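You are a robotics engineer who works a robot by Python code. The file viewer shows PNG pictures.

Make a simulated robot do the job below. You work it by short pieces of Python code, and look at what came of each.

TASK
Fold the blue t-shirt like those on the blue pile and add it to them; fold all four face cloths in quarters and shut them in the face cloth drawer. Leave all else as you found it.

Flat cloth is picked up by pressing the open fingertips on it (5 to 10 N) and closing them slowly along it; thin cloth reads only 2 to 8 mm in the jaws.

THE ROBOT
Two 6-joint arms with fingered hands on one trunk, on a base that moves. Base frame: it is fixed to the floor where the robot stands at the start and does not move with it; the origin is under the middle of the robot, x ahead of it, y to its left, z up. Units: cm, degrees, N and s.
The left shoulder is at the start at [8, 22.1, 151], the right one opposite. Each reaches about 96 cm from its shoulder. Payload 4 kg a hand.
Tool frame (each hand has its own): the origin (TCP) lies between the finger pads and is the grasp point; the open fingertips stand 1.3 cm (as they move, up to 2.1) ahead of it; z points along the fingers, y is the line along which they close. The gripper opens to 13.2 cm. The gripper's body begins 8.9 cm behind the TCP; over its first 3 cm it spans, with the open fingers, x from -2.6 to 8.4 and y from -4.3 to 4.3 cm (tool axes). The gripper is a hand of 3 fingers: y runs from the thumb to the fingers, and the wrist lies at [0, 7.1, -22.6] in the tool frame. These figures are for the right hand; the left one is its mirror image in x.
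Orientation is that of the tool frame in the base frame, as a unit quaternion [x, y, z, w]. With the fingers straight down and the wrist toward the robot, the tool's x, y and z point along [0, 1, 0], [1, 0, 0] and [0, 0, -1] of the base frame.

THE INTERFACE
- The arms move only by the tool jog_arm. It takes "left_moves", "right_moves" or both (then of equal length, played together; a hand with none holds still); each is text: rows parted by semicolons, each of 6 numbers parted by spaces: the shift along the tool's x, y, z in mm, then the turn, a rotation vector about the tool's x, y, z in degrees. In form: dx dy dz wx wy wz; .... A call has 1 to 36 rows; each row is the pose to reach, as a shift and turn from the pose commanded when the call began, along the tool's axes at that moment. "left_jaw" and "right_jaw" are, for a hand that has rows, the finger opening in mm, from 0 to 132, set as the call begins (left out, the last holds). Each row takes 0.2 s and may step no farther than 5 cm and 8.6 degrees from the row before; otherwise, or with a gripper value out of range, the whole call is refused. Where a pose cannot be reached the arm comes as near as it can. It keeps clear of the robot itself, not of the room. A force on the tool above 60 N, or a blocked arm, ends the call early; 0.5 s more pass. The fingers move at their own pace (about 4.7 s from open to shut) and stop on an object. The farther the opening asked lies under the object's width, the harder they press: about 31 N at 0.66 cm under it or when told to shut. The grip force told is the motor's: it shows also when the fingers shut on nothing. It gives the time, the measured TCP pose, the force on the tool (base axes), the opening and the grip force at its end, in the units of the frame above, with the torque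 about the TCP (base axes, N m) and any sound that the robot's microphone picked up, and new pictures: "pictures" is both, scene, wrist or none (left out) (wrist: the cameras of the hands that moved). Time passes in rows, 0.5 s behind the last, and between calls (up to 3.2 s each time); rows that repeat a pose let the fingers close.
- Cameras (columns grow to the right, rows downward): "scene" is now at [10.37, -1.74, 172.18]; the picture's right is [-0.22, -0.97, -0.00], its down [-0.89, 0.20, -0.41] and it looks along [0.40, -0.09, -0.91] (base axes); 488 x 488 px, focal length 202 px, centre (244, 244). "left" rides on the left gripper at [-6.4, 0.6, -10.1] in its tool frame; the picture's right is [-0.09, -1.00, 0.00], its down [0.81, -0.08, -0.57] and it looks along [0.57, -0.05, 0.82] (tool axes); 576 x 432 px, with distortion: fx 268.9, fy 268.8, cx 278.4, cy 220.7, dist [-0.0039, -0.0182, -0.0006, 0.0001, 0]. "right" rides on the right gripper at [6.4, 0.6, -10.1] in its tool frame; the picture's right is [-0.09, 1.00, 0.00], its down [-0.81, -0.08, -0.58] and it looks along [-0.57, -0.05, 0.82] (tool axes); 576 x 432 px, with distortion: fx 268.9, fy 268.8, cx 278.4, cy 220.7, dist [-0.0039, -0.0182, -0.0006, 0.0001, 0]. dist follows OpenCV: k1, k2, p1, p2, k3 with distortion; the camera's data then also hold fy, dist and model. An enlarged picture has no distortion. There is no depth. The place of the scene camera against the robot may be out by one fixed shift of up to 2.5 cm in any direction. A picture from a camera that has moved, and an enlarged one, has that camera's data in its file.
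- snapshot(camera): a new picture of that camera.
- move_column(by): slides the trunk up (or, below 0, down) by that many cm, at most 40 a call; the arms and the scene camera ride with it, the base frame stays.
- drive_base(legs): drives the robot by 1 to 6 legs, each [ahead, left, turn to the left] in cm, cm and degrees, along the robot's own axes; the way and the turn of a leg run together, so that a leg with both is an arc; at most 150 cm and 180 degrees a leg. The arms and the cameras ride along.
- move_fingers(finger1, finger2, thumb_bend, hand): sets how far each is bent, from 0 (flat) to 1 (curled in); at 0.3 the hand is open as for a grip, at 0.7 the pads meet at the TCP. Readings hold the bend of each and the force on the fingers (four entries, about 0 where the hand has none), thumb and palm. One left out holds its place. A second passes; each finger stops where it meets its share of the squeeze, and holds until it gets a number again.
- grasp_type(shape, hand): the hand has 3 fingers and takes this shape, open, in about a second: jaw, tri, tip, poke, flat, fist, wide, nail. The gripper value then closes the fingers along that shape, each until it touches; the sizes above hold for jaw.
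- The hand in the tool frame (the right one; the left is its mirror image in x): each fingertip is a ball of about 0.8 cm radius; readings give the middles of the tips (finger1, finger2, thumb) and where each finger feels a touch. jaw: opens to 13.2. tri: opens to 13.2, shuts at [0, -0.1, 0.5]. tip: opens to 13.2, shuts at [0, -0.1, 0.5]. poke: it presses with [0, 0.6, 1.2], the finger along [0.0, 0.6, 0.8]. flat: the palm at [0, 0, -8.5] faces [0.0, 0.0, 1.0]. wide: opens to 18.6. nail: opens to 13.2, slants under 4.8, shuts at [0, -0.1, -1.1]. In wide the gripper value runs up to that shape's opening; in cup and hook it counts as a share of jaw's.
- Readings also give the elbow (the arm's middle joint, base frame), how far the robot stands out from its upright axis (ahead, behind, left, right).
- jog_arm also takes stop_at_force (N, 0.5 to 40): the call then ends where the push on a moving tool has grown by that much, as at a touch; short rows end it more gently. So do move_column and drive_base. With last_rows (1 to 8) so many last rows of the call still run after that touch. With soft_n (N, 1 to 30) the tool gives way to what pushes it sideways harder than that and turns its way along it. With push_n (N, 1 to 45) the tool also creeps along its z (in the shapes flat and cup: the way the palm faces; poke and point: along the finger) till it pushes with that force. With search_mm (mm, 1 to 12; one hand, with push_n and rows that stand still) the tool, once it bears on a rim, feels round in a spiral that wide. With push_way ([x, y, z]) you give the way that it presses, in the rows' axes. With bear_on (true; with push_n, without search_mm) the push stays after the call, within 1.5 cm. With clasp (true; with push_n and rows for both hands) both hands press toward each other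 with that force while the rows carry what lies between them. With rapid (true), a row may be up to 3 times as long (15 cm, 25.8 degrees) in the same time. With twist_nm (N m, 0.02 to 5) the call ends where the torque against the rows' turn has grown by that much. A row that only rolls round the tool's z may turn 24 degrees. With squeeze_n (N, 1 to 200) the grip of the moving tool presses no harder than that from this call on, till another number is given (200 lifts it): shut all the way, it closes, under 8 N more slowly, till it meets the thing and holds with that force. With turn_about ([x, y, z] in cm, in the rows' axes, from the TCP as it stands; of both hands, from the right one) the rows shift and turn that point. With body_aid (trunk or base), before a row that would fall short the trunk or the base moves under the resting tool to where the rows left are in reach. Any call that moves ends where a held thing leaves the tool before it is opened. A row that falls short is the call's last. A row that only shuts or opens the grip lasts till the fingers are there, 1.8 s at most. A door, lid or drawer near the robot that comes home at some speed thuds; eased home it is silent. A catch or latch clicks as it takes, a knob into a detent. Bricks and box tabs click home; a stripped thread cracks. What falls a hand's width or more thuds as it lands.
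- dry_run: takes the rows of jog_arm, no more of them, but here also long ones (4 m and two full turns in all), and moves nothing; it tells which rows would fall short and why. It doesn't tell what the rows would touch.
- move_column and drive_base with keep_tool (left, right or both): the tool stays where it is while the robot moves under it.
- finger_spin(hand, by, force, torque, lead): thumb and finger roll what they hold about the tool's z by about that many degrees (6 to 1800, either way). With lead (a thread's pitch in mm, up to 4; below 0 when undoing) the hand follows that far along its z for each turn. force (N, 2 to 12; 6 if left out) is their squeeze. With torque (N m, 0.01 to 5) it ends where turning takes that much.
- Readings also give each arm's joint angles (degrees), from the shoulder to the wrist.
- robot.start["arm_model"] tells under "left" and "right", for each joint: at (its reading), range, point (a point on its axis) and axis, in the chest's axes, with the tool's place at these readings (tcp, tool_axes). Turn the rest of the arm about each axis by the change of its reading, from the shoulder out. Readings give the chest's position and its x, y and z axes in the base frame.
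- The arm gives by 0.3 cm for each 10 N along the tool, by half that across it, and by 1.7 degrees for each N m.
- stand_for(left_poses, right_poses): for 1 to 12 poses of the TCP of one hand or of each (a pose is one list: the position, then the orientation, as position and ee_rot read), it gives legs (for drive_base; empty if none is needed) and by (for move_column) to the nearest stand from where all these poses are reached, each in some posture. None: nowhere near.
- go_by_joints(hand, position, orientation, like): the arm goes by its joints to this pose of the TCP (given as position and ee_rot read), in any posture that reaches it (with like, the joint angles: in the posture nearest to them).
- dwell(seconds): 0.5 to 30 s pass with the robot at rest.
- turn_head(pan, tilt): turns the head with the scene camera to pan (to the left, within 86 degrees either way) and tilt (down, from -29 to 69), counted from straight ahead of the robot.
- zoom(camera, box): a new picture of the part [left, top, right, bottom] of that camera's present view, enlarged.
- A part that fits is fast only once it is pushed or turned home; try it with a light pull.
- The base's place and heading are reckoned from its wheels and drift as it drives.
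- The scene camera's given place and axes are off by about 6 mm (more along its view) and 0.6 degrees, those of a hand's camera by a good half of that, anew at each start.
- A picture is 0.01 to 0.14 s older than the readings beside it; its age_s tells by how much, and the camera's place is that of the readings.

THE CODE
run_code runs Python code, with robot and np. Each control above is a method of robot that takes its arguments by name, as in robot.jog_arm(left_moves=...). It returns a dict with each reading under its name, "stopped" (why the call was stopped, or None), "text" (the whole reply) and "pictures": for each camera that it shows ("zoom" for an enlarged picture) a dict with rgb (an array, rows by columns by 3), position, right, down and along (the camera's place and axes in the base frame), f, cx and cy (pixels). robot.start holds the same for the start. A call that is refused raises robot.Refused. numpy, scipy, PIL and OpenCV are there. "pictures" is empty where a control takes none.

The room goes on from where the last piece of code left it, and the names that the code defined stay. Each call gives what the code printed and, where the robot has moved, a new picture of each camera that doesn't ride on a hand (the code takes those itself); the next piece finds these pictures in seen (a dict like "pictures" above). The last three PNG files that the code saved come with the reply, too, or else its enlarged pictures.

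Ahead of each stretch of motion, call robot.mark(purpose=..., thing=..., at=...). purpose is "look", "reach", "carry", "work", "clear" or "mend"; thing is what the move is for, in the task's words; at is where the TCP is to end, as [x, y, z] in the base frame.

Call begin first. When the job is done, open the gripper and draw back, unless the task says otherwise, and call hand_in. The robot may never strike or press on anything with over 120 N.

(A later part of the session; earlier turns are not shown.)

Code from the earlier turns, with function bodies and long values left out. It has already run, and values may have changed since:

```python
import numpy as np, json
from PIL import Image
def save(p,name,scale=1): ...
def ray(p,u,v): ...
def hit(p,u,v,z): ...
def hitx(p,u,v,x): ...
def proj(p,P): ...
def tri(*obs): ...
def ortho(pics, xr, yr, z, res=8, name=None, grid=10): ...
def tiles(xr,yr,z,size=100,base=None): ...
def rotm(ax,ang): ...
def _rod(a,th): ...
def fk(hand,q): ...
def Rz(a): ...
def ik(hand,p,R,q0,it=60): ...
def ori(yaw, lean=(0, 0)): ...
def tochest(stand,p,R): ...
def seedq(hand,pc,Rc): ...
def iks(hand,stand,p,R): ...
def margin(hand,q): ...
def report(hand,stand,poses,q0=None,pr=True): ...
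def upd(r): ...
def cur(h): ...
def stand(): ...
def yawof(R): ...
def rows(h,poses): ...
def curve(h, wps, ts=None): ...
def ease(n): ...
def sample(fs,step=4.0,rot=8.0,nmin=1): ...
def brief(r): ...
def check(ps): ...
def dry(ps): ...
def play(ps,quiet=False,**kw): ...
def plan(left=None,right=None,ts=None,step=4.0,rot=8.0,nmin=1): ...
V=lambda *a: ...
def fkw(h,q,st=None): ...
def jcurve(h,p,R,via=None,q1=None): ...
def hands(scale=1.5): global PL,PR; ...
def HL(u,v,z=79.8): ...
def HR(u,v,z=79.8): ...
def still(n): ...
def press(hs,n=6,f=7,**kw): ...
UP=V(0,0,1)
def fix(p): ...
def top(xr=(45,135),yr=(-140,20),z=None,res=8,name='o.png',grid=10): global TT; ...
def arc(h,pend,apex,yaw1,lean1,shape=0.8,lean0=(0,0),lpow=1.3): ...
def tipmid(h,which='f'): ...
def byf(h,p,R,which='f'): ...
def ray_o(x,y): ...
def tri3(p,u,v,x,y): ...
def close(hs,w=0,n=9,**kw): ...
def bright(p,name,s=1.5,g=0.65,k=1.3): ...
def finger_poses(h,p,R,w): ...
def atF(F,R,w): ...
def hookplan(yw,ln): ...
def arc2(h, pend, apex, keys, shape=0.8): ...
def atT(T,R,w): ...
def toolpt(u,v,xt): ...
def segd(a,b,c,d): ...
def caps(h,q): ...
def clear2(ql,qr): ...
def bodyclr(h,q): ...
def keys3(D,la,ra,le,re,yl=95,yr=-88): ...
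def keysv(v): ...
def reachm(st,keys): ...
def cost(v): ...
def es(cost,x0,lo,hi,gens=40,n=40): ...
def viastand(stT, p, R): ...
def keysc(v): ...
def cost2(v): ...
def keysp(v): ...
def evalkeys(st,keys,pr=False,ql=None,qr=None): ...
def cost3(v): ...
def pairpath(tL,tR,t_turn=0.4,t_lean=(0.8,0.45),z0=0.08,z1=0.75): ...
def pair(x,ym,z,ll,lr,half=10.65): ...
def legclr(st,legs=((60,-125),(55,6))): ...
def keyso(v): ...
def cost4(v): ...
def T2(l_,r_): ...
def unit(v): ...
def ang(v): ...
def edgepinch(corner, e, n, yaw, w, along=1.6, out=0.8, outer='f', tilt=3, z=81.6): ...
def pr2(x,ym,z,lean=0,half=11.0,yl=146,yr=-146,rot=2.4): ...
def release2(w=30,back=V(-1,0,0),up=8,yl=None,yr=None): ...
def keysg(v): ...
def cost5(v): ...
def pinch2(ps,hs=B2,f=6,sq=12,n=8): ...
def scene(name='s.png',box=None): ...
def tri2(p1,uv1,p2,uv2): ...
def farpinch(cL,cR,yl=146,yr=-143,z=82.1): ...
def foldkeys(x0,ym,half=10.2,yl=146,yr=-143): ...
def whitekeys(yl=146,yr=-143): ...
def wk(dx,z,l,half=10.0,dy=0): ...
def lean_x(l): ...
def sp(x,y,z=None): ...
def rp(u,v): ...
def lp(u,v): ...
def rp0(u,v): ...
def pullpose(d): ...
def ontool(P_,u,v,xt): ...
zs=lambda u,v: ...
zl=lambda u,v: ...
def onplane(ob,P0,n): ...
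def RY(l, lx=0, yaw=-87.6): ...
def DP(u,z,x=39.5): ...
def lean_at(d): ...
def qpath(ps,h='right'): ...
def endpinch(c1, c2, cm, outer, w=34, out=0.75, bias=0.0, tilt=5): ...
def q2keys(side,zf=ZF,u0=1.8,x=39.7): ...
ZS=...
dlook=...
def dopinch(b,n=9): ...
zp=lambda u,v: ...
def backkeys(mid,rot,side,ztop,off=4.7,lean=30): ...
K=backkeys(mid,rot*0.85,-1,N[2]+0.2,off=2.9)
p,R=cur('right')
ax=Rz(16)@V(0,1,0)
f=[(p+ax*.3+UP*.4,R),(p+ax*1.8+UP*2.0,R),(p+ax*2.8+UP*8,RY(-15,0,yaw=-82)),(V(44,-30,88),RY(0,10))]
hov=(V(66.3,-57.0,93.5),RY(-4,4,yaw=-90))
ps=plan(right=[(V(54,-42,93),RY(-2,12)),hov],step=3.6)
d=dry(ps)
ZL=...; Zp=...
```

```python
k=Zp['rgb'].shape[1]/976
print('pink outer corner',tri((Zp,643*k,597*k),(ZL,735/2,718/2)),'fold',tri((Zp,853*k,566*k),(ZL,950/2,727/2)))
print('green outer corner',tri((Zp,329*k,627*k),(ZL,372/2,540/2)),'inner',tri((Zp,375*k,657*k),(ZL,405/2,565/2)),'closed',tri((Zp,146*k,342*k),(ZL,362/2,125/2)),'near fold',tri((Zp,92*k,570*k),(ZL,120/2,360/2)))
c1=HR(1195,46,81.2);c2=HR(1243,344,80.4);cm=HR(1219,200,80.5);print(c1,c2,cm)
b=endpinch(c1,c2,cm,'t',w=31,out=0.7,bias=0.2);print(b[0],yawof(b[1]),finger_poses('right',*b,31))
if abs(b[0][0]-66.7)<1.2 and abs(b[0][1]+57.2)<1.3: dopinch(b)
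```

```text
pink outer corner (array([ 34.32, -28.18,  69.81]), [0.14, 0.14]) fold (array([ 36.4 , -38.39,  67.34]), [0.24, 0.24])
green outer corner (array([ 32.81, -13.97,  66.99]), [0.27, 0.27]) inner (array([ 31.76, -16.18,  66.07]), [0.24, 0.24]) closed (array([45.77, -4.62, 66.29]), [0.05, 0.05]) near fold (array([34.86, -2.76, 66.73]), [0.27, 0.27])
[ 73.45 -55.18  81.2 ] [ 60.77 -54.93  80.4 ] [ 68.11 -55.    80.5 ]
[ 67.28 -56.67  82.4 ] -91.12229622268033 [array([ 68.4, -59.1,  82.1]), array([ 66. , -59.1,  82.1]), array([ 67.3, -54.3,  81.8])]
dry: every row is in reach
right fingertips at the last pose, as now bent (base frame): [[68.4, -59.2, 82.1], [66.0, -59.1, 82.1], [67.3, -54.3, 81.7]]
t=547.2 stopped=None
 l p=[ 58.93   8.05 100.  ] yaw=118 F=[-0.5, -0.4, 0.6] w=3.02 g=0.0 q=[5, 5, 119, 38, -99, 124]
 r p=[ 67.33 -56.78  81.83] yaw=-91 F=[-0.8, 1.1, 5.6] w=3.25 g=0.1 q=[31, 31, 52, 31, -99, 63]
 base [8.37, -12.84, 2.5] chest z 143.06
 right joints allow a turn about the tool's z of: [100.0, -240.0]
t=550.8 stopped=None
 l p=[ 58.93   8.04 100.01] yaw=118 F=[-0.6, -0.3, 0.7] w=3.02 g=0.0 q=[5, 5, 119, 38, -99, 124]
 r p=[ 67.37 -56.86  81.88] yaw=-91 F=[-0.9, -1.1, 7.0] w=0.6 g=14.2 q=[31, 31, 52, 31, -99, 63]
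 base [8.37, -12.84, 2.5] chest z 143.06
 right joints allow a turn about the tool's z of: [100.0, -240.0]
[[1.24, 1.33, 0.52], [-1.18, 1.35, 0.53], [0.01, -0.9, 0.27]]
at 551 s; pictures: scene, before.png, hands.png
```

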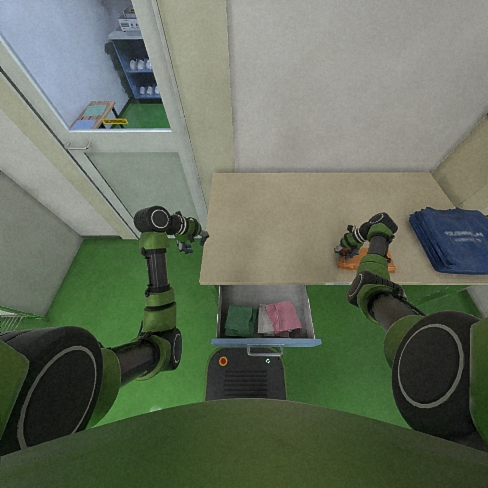

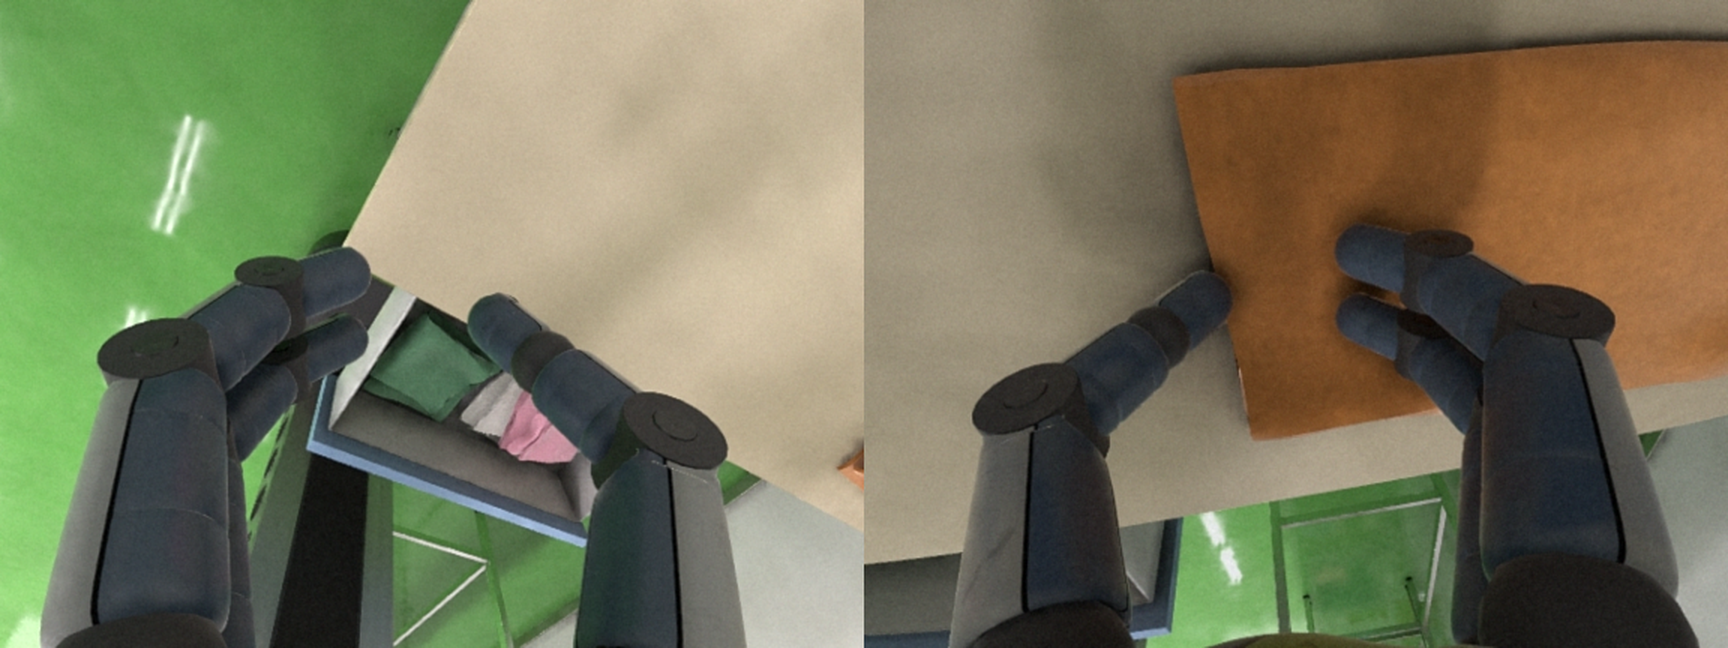

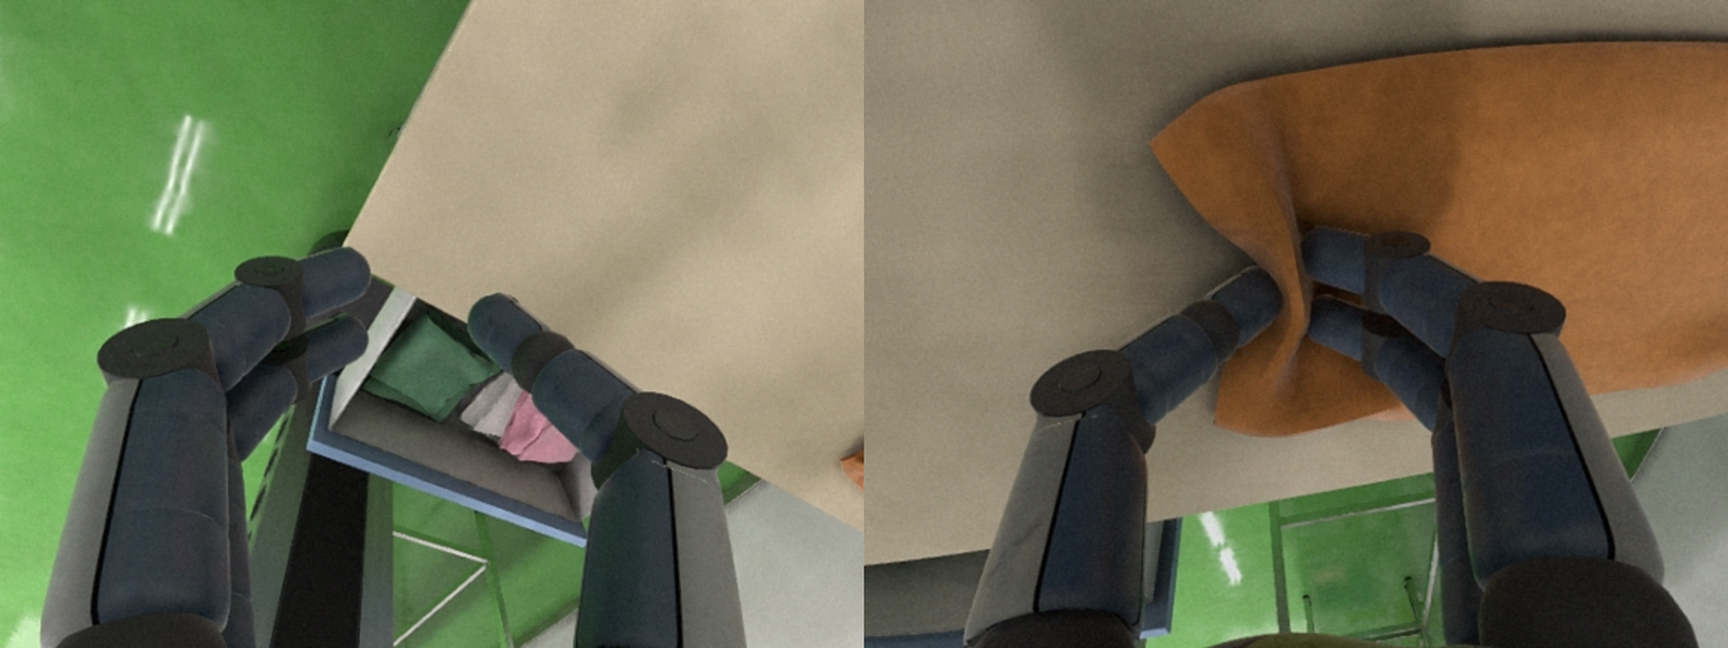

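```python
import inspect
print(cur('right'), cur('left'))
hands()
```

```text
(array([ 67.37, -56.86,  81.88]), array([[ 1.  , -0.02, -0.  ],
       [-0.02, -1.  , -0.09],
       [ 0.  ,  0.09, -1.  ]])) (array([ 58.93,   8.04, 100.01]), array([[-0.88, -0.47,  0.1 ],
       [-0.47,  0.88, -0.  ],
       [-0.09, -0.05, -0.99]]))
at 551 s; pictures: hands.png
```

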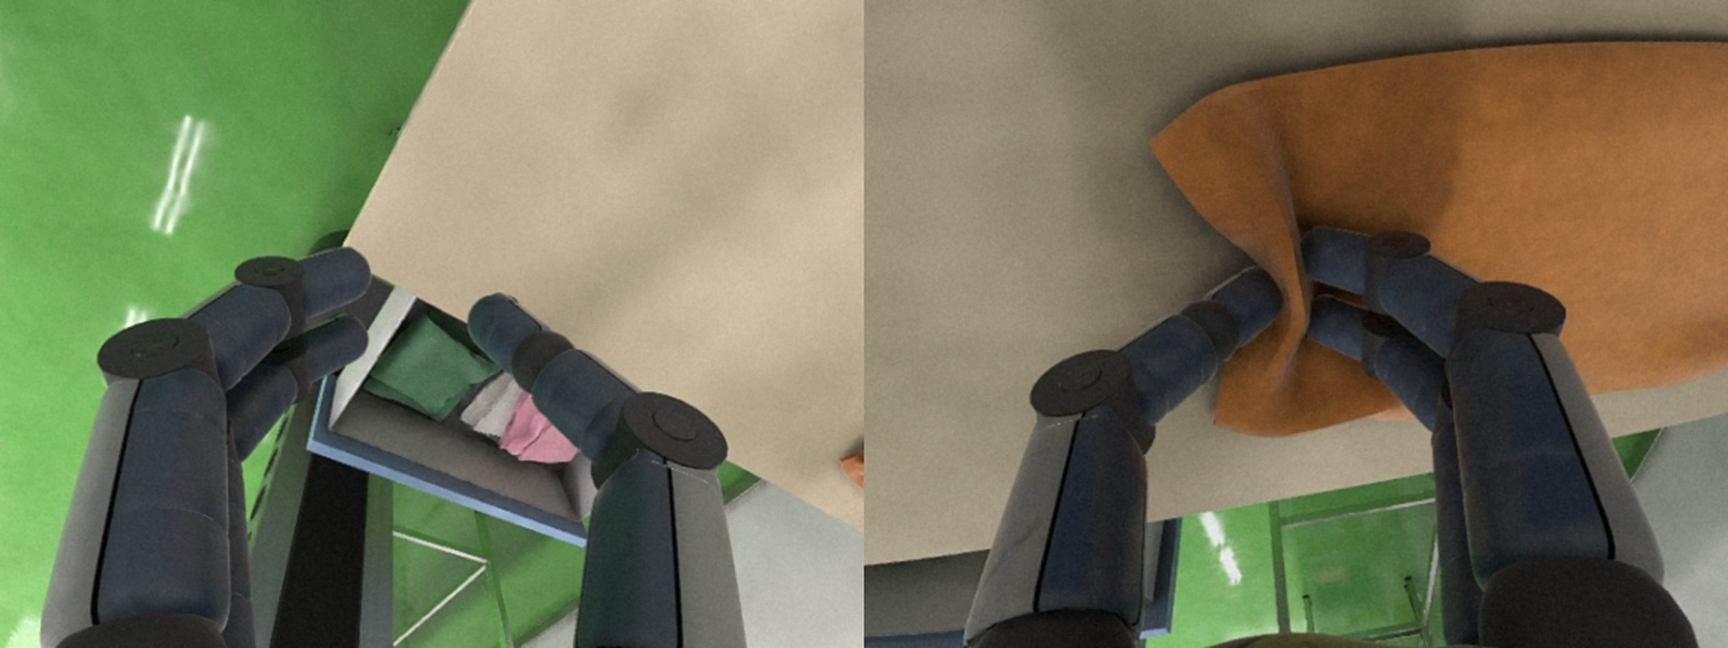

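```python
robot.mark(purpose='carry',thing='orange face cloth',at=[39.5,-15,91.5])
r=upd(robot.move_column(by=6));brief(r)
hands()
scene('s.png',[280,170,440,330])
```

```text
t=552.2 stopped=None
 l p=[ 58.92   8.01 105.95] yaw=118 F=[-0.4, -0.3, 0.7] w=3.02 g=0.0 q=[5, 5, 119, 38, -99, 124]
 r p=[ 67.34 -56.8   87.49] yaw=-91 F=[0.1, -0.3, -0.2] w=0.55 g=14.3 q=[31, 31, 51, 31, -99, 63]
 base [8.37, -12.84, 2.5] chest z 149.01
at 552 s; pictures: scene, hands.png, s.png
```

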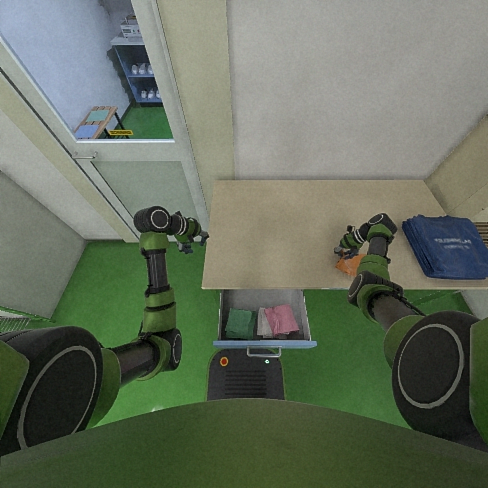

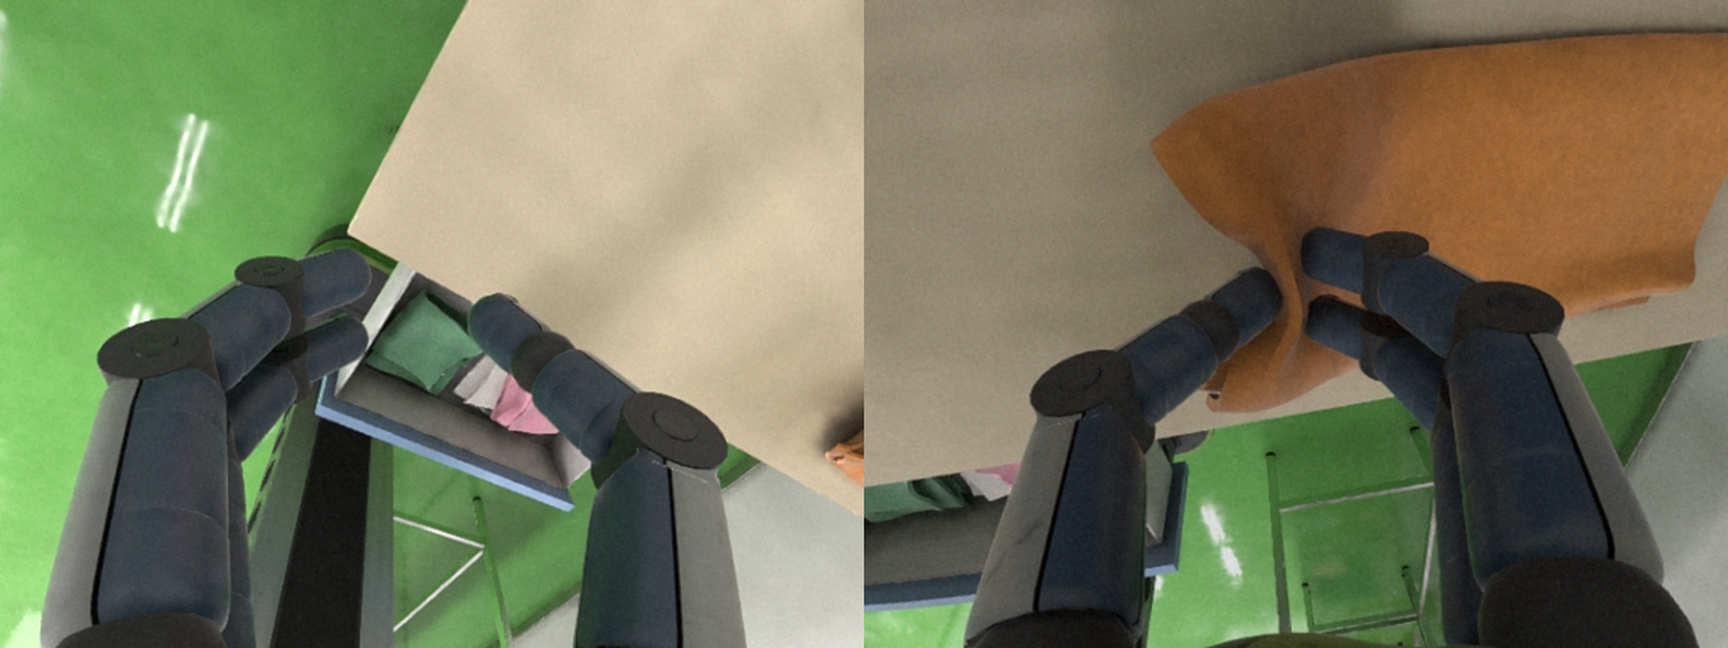

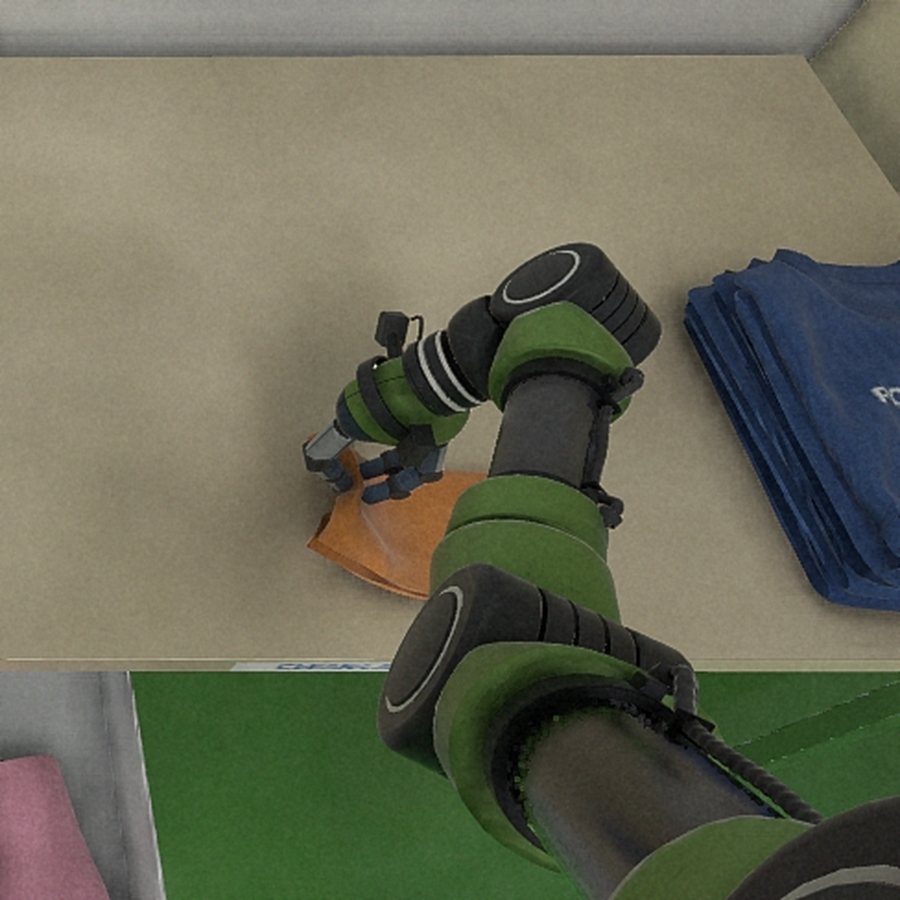

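```python
scene('s.png',[325,240,375,290])
p=robot.zoom(camera='left',box=[490,250,576,350])['pictures']['zoom'];Image.fromarray(p['rgb'].astype(np.uint8)).resize((774,900),Image.LANCZOS).save('zl.png')
K=[(V(66.5,-50,95.5),RY(2,8,-90)),(V(64,-37,103.5),RY(0,8,-88)),(V(57,-22.5,107.3),RY(0,5,-86)),(V(44,-17,105.5),RY(0,7,-85)),(V(40.3,-15.8,100),RY(0,3,-85)),(V(39.8,-15.5,94.5),RY(0,0,-85))]
ps=plan(right=K,step=3.0);print(len(ps['right']));d=dry(ps)
for p,R in ps['right']: print(np.round(p,1),end=' ')
```

```text
28
dry: every row is in reach
right fingertips at the last pose, as now bent (base frame): [[41.0, -16.6, 94.1], [38.6, -16.8, 94.1], [39.6, -14.6, 94.3]]
[ 67.3 -56.2  88.4] [ 67.2 -54.9  90.1] [ 67.  -53.3  92.2] [ 66.7 -51.5  94.1] [ 66.5 -49.7  95.8] [ 66.2 -47.7  97.4] [ 65.8 -45.5  98.9] [ 65.4 -43.3 100.4] [ 65.  -41.  101.7] [ 64.4 -38.7 102.8] [ 63.8 -36.4 103.7] [ 63.1 -34.  104.6] [ 62.2 -31.4 105.4] [ 61.1 -28.8 106.1] [ 59.9 -26.4 106.7] [ 58.6 -24.3 107.1] [ 57.1 -22.6 107.3] [ 55.2 -21.3 107.2] [ 52.8 -20.1 107.1] [ 50.1 -19.  106.8] [ 47.4 -18.1 106.3] [ 45.  -17.3 105.8] [ 43.1 -16.7 105. ] [ 41.4 -16.2 102.8] [ 40.3 -15.8 100.2] [ 40.  -15.6  97.7] [ 39.8 -15.5  95.6] [ 39.8 -15.5  94.5]
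at 552 s; pictures: scene, s.png, zl.png
```

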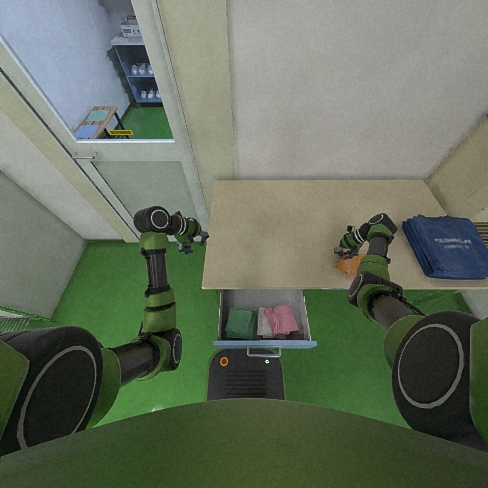

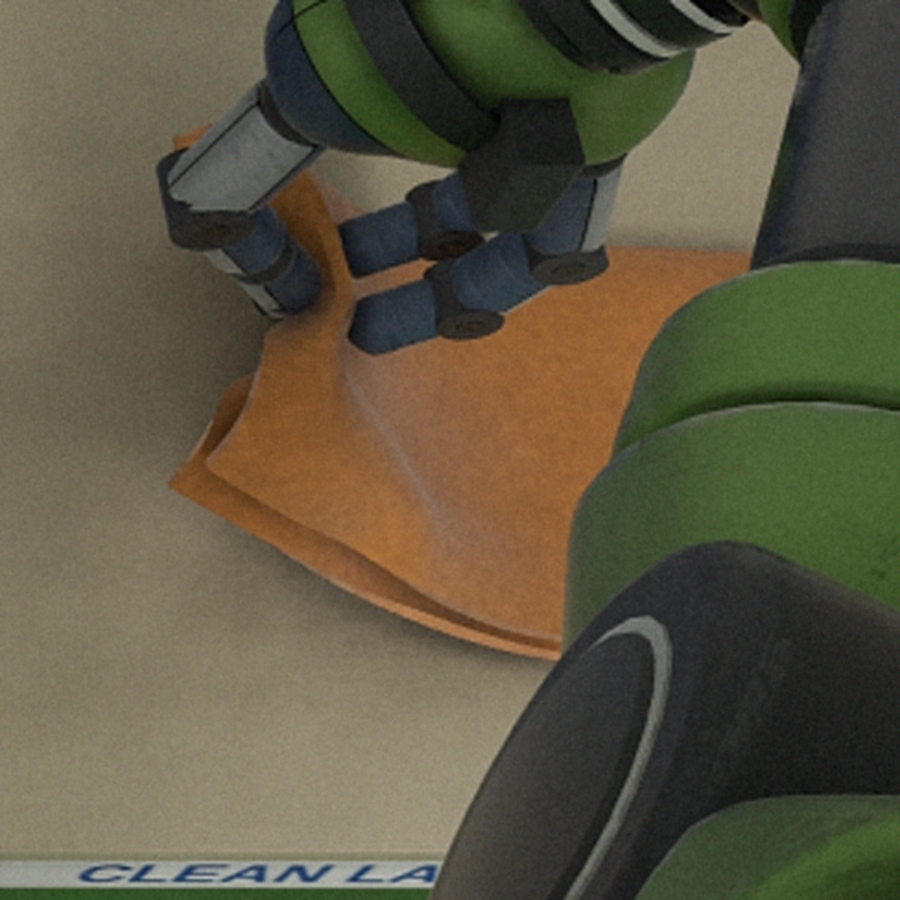

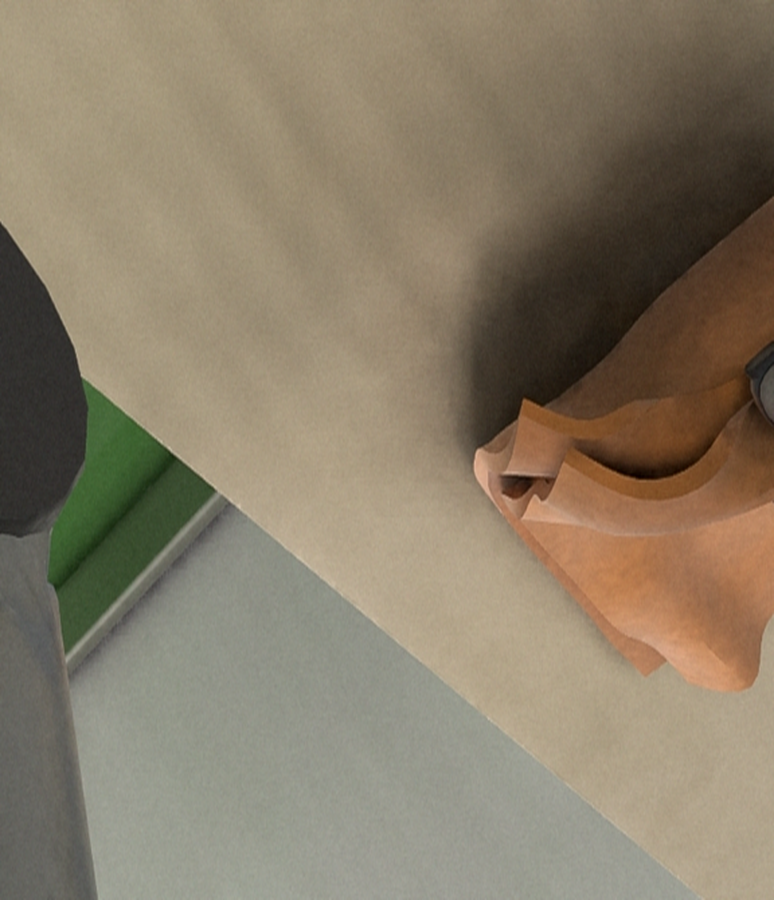

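```python
r=play(ps)
hands();dlook([200,270,300,370])
```

```text
t=559.0 stopped=None
 l p=[ 58.91   8.1  105.98] yaw=118 F=[-0.5, -0.3, 0.5] w=3.02 g=0.0 q=[5, 5, 119, 38, -99, 124]
 r p=[ 39.7  -15.52  94.56] yaw=-85 F=[0.0, -0.1, -0.3] w=0.53 g=14.4 q=[-26, -19, 123, 37, -87, 117]
 base [8.37, -12.84, 2.5] chest z 149.01
 right joints allow a turn about the tool's z of: [40.0, -40.0]
at 560 s; pictures: scene, hands.png, z.png, zr.png
```

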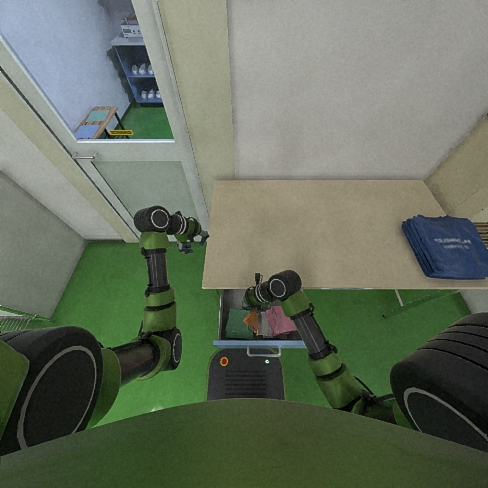

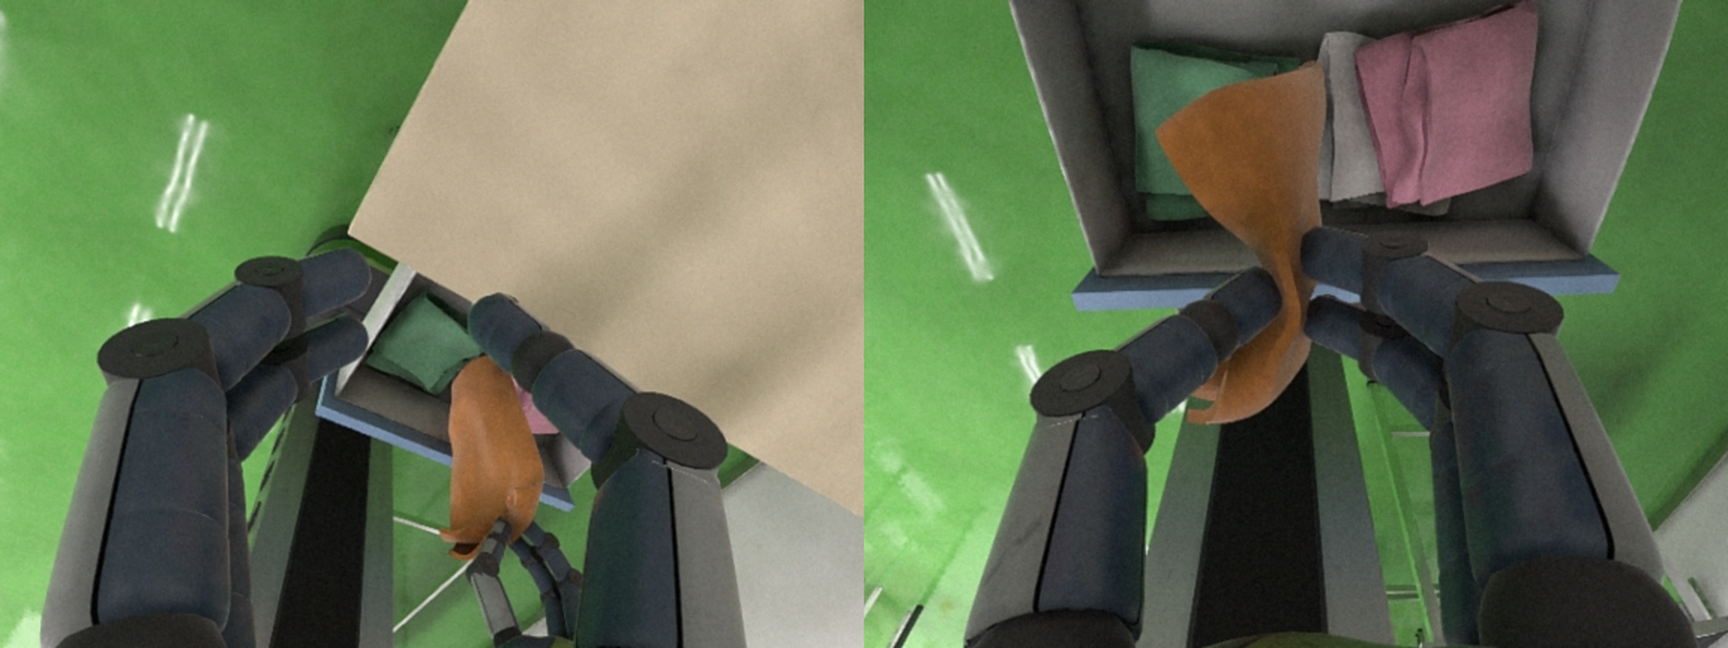

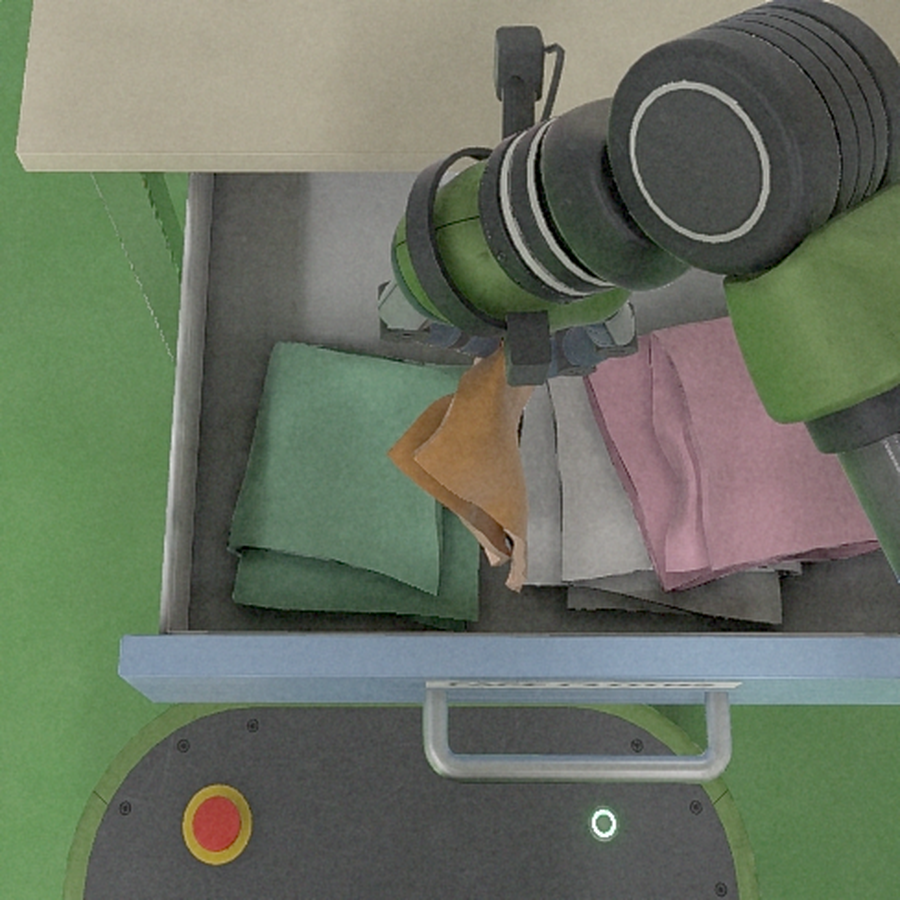

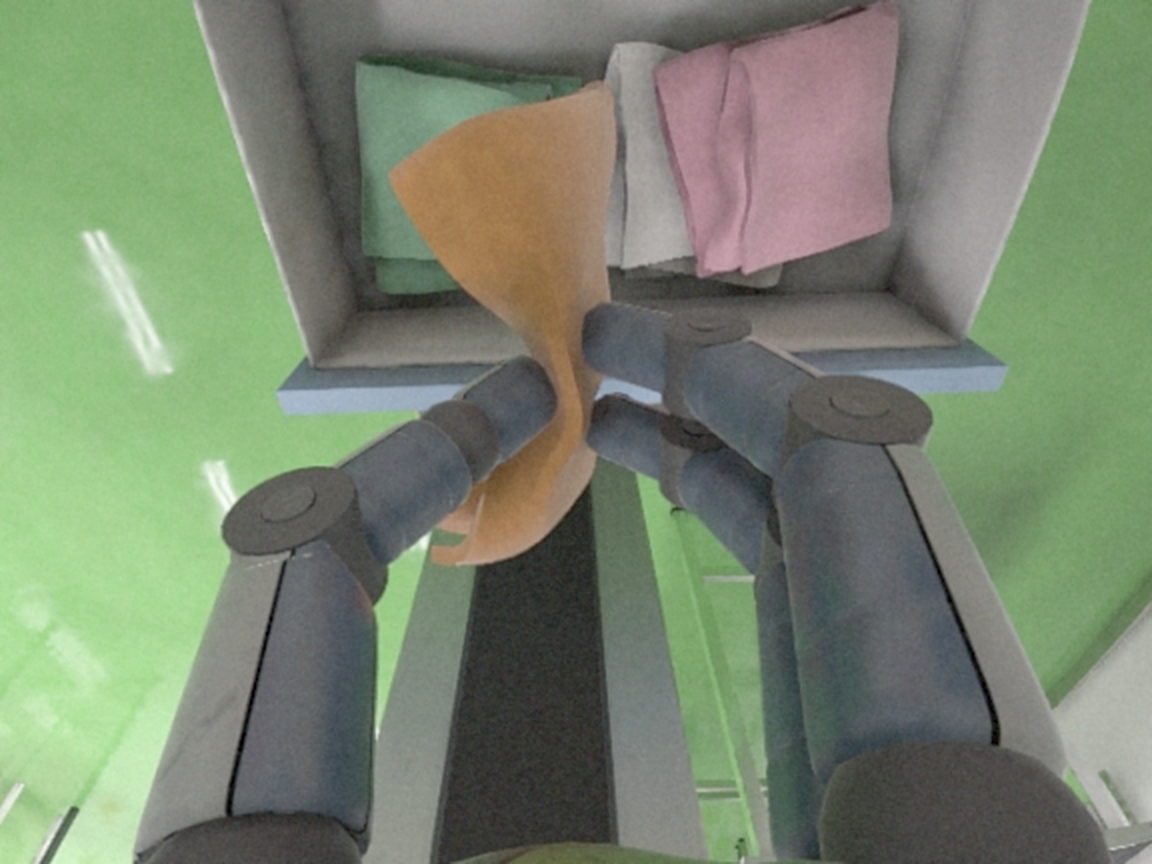

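```python
p=robot.zoom(camera='left',box=[230,180,390,380])['pictures']['zoom'];ZL=p;Image.fromarray(p['rgb'].astype(np.uint8)).resize((720,900),Image.LANCZOS).save('zl.png')
print(tri(rp(1318,62),lp(487,357)))
s=ZS['rgb'].shape[0]/900
for z in (67,68,69,70,71): print(z,np.round(hit(ZS,515*s,590*s,z),1),np.round(hit(ZS,497*s,565*s,z),1),np.round(HR(1318,62,z),1))
print('green', [np.round(hit(ZS,u*s,v*s,67),1) for u,v in [(275,345),(230,545),(438,595)]], np.round(hit(ZS,478*s,620*s,65.5),1))
print('green R', [np.round(HR(u,v,67),1) for u,v in [(1132,46),(1137,190),(1277,62)]], np.round(HR(1298,59,65.5),1))
```

```text
(array([ 44.3 , -17.35,  69.24]), [1.3, 1.3])
67 [ 33.3 -18.3  67. ] [ 34.5 -17.3  67. ] [ 45.3 -18.3  67. ]
68 [ 33.2 -18.3  68. ] [ 34.4 -17.3  68. ] [ 45.3 -18.2  68. ]
69 [ 33.1 -18.2  69. ] [ 34.2 -17.2  69. ] [ 45.3 -18.2  69. ]
70 [ 32.9 -18.1  70. ] [ 34.1 -17.2  70. ] [ 45.3 -18.1  70. ]
71 [ 32.8 -18.1  71. ] [ 33.9 -17.2  71. ] [ 45.4 -18.   71. ]
green [array([45.5, -4.6, 67. ]), array([34.9, -3. , 67. ]), array([ 32.9, -14.2,  67. ])] [ 32.  -16.4  65.5]
green R [array([46.4, -4. , 67. ]), array([35.5, -2.2, 67. ]), array([ 45.3, -15.1,  67. ])] [ 45.5 -16.8  65.5]
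at 560 s; pictures: zl.png
```

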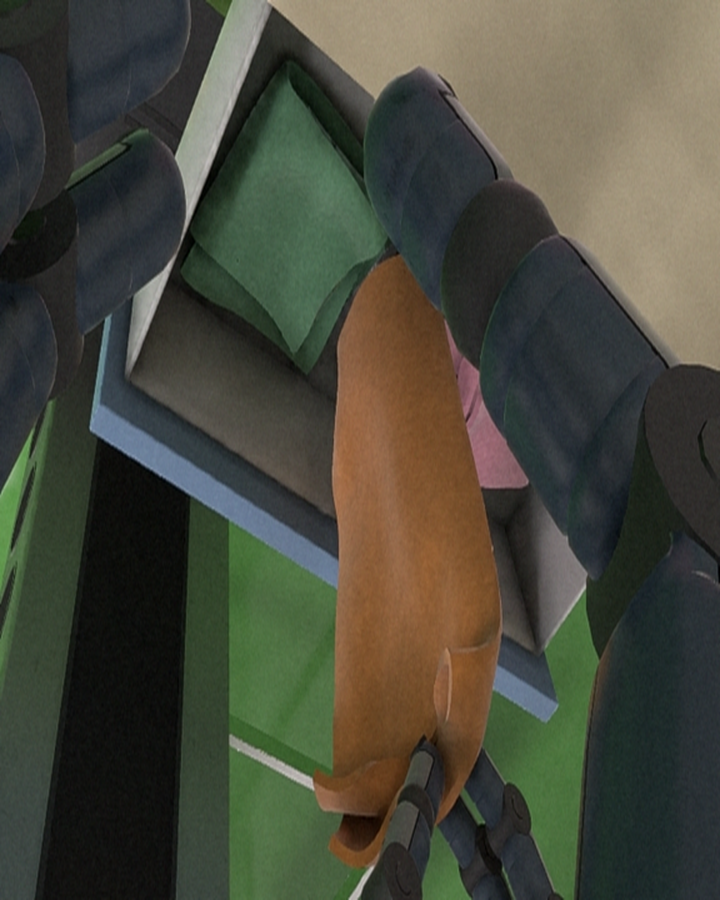

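```python
print(ZL['rgb'].shape)
sx=ZL['rgb'].shape[1]/720; sy=ZL['rgb'].shape[0]/900
for u,v in [(392,253),(372,268),(345,310),(337,350)]:
    o,d=ray(ZL,u*sx,v*sy)
    print((u,v),[np.round(o+d*(y-o[1])/d[1],1) for y in (-17,-18.1)])
Image.fromarray(np.clip((ZL['rgb']/255.)**0.6*255,0,255).astype(np.uint8)).resize((900,900),Image.LANCZOS).save('zl.png')
p=robot.zoom(camera='right',box=[250,10,370,130])['pictures']['zoom'];Image.fromarray(np.clip((p['rgb']/255.)**0.6*255,0,255).astype(np.uint8)).resize((900,900),Image.LANCZOS).save('zr.png')
```

```text
(435, 576, 3)
(392, 253) [array([ 42.5, -17. ,  67.3]), array([ 41.7, -18.1,  65.4])]
(372, 268) [array([ 40.2, -17. ,  65.7]), array([ 39.3, -18.1,  63.8])]
(345, 310) [array([ 36.4, -17. ,  65. ]), array([ 35.4, -18.1,  63. ])]
(337, 350) [array([ 34.8, -17. ,  66.6]), array([ 33.7, -18.1,  64.7])]
at 560 s; pictures: zl.png, zr.png
```

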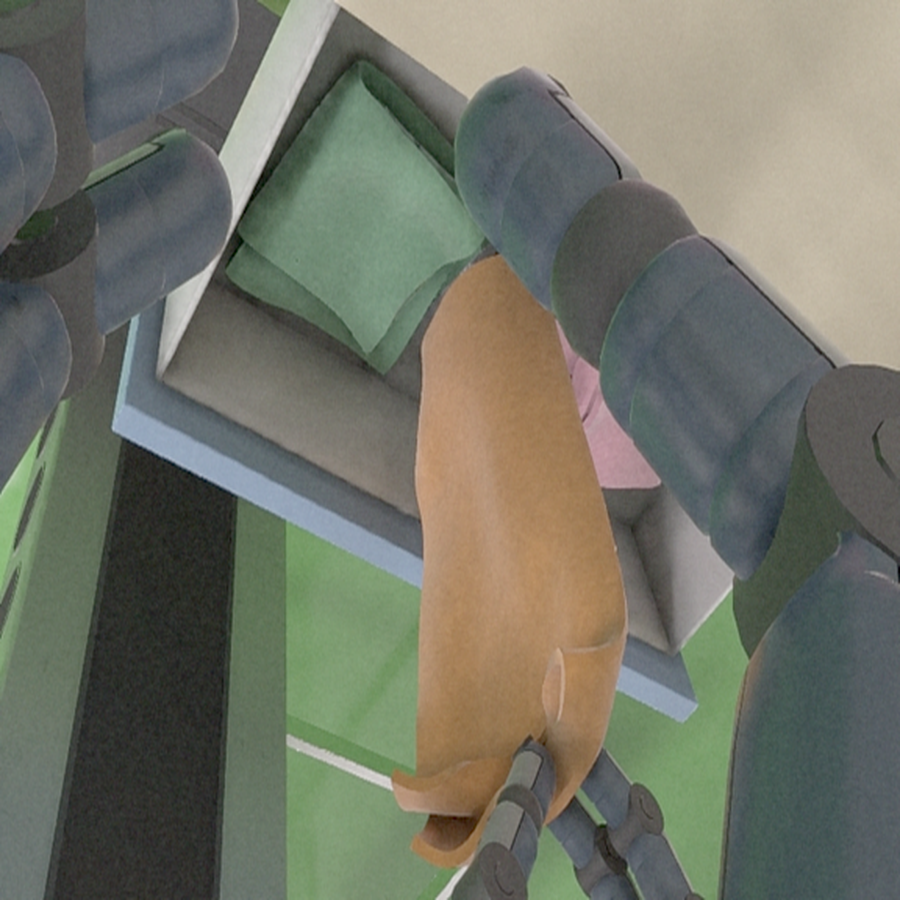

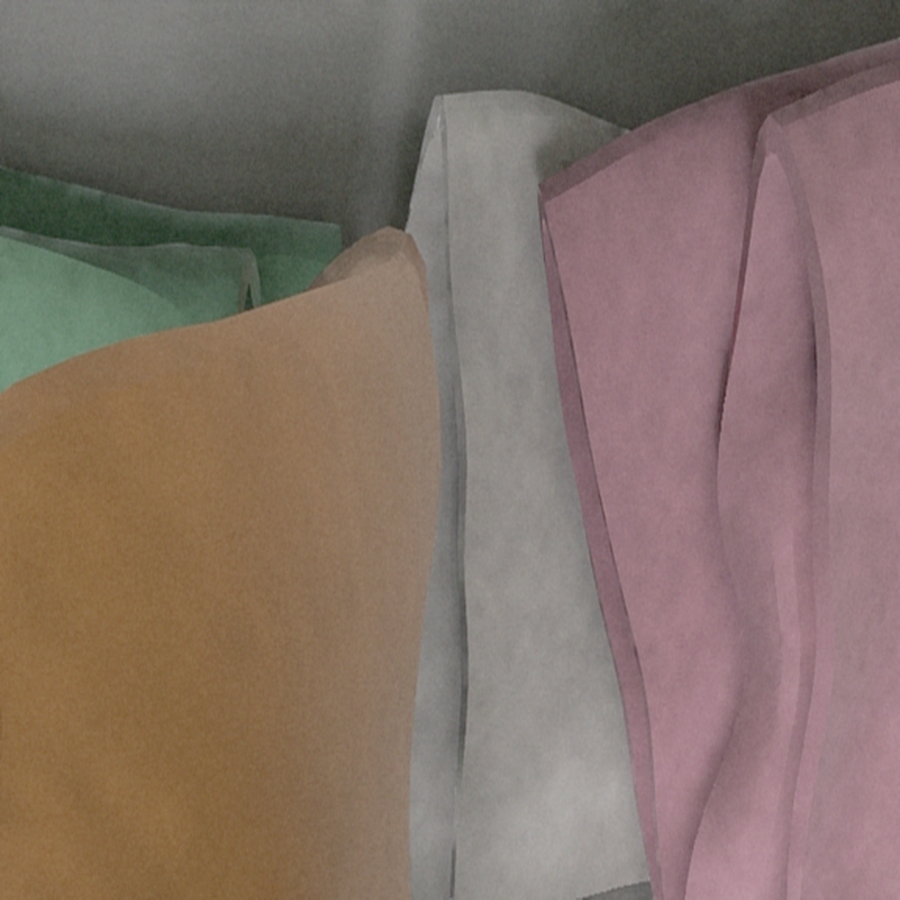

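```python
K=[(V(39.7,-14.4,93.0),RY(0.5,0,-85)),(V(39.7,-12.9,91.4),RY(2,0,-85)),(V(39.7,-8.0,88.5),RY(4,0,-86)),(V(39.7,-3.9,84.2),RY(6,0,-87)),(V(39.7,-1.2,78.7),RY(8,0,-88))]
ps=plan(right=K,step=1.6);print(len(ps['right']));d=dry(ps)
if 'every row' in d['text']:
    robot.mark(purpose='work',thing='orange face cloth',at=[39.7,-1.2,78.7])
    r=play(ps)
    hands();dlook([210,280,290,360])
```

```text
16
dry: every row is in reach
right fingertips at the last pose, as now bent (base frame): [[41.0, -2.4, 78.0], [38.6, -2.5, 78.0], [39.7, -0.4, 78.4]]
t=563.5 stopped=None
 l p=[ 58.92   8.14 105.97] yaw=118 F=[-0.4, -0.2, 0.6] w=3.02 g=0.0 q=[5, 5, 119, 38, -99, 124]
 r p=[39.75 -1.29 78.61] yaw=-88 F=[-0.2, -0.3, 0.0] w=0.5 g=14.0 q=[-44, -6, 84, 44, -49, 113]
 base [8.37, -12.84, 2.5] chest z 149.01
 right joints allow a turn about the tool's z of: [30.0, -310.0]
at 563 s; pictures: scene, hands.png, z.png, zr.png
```

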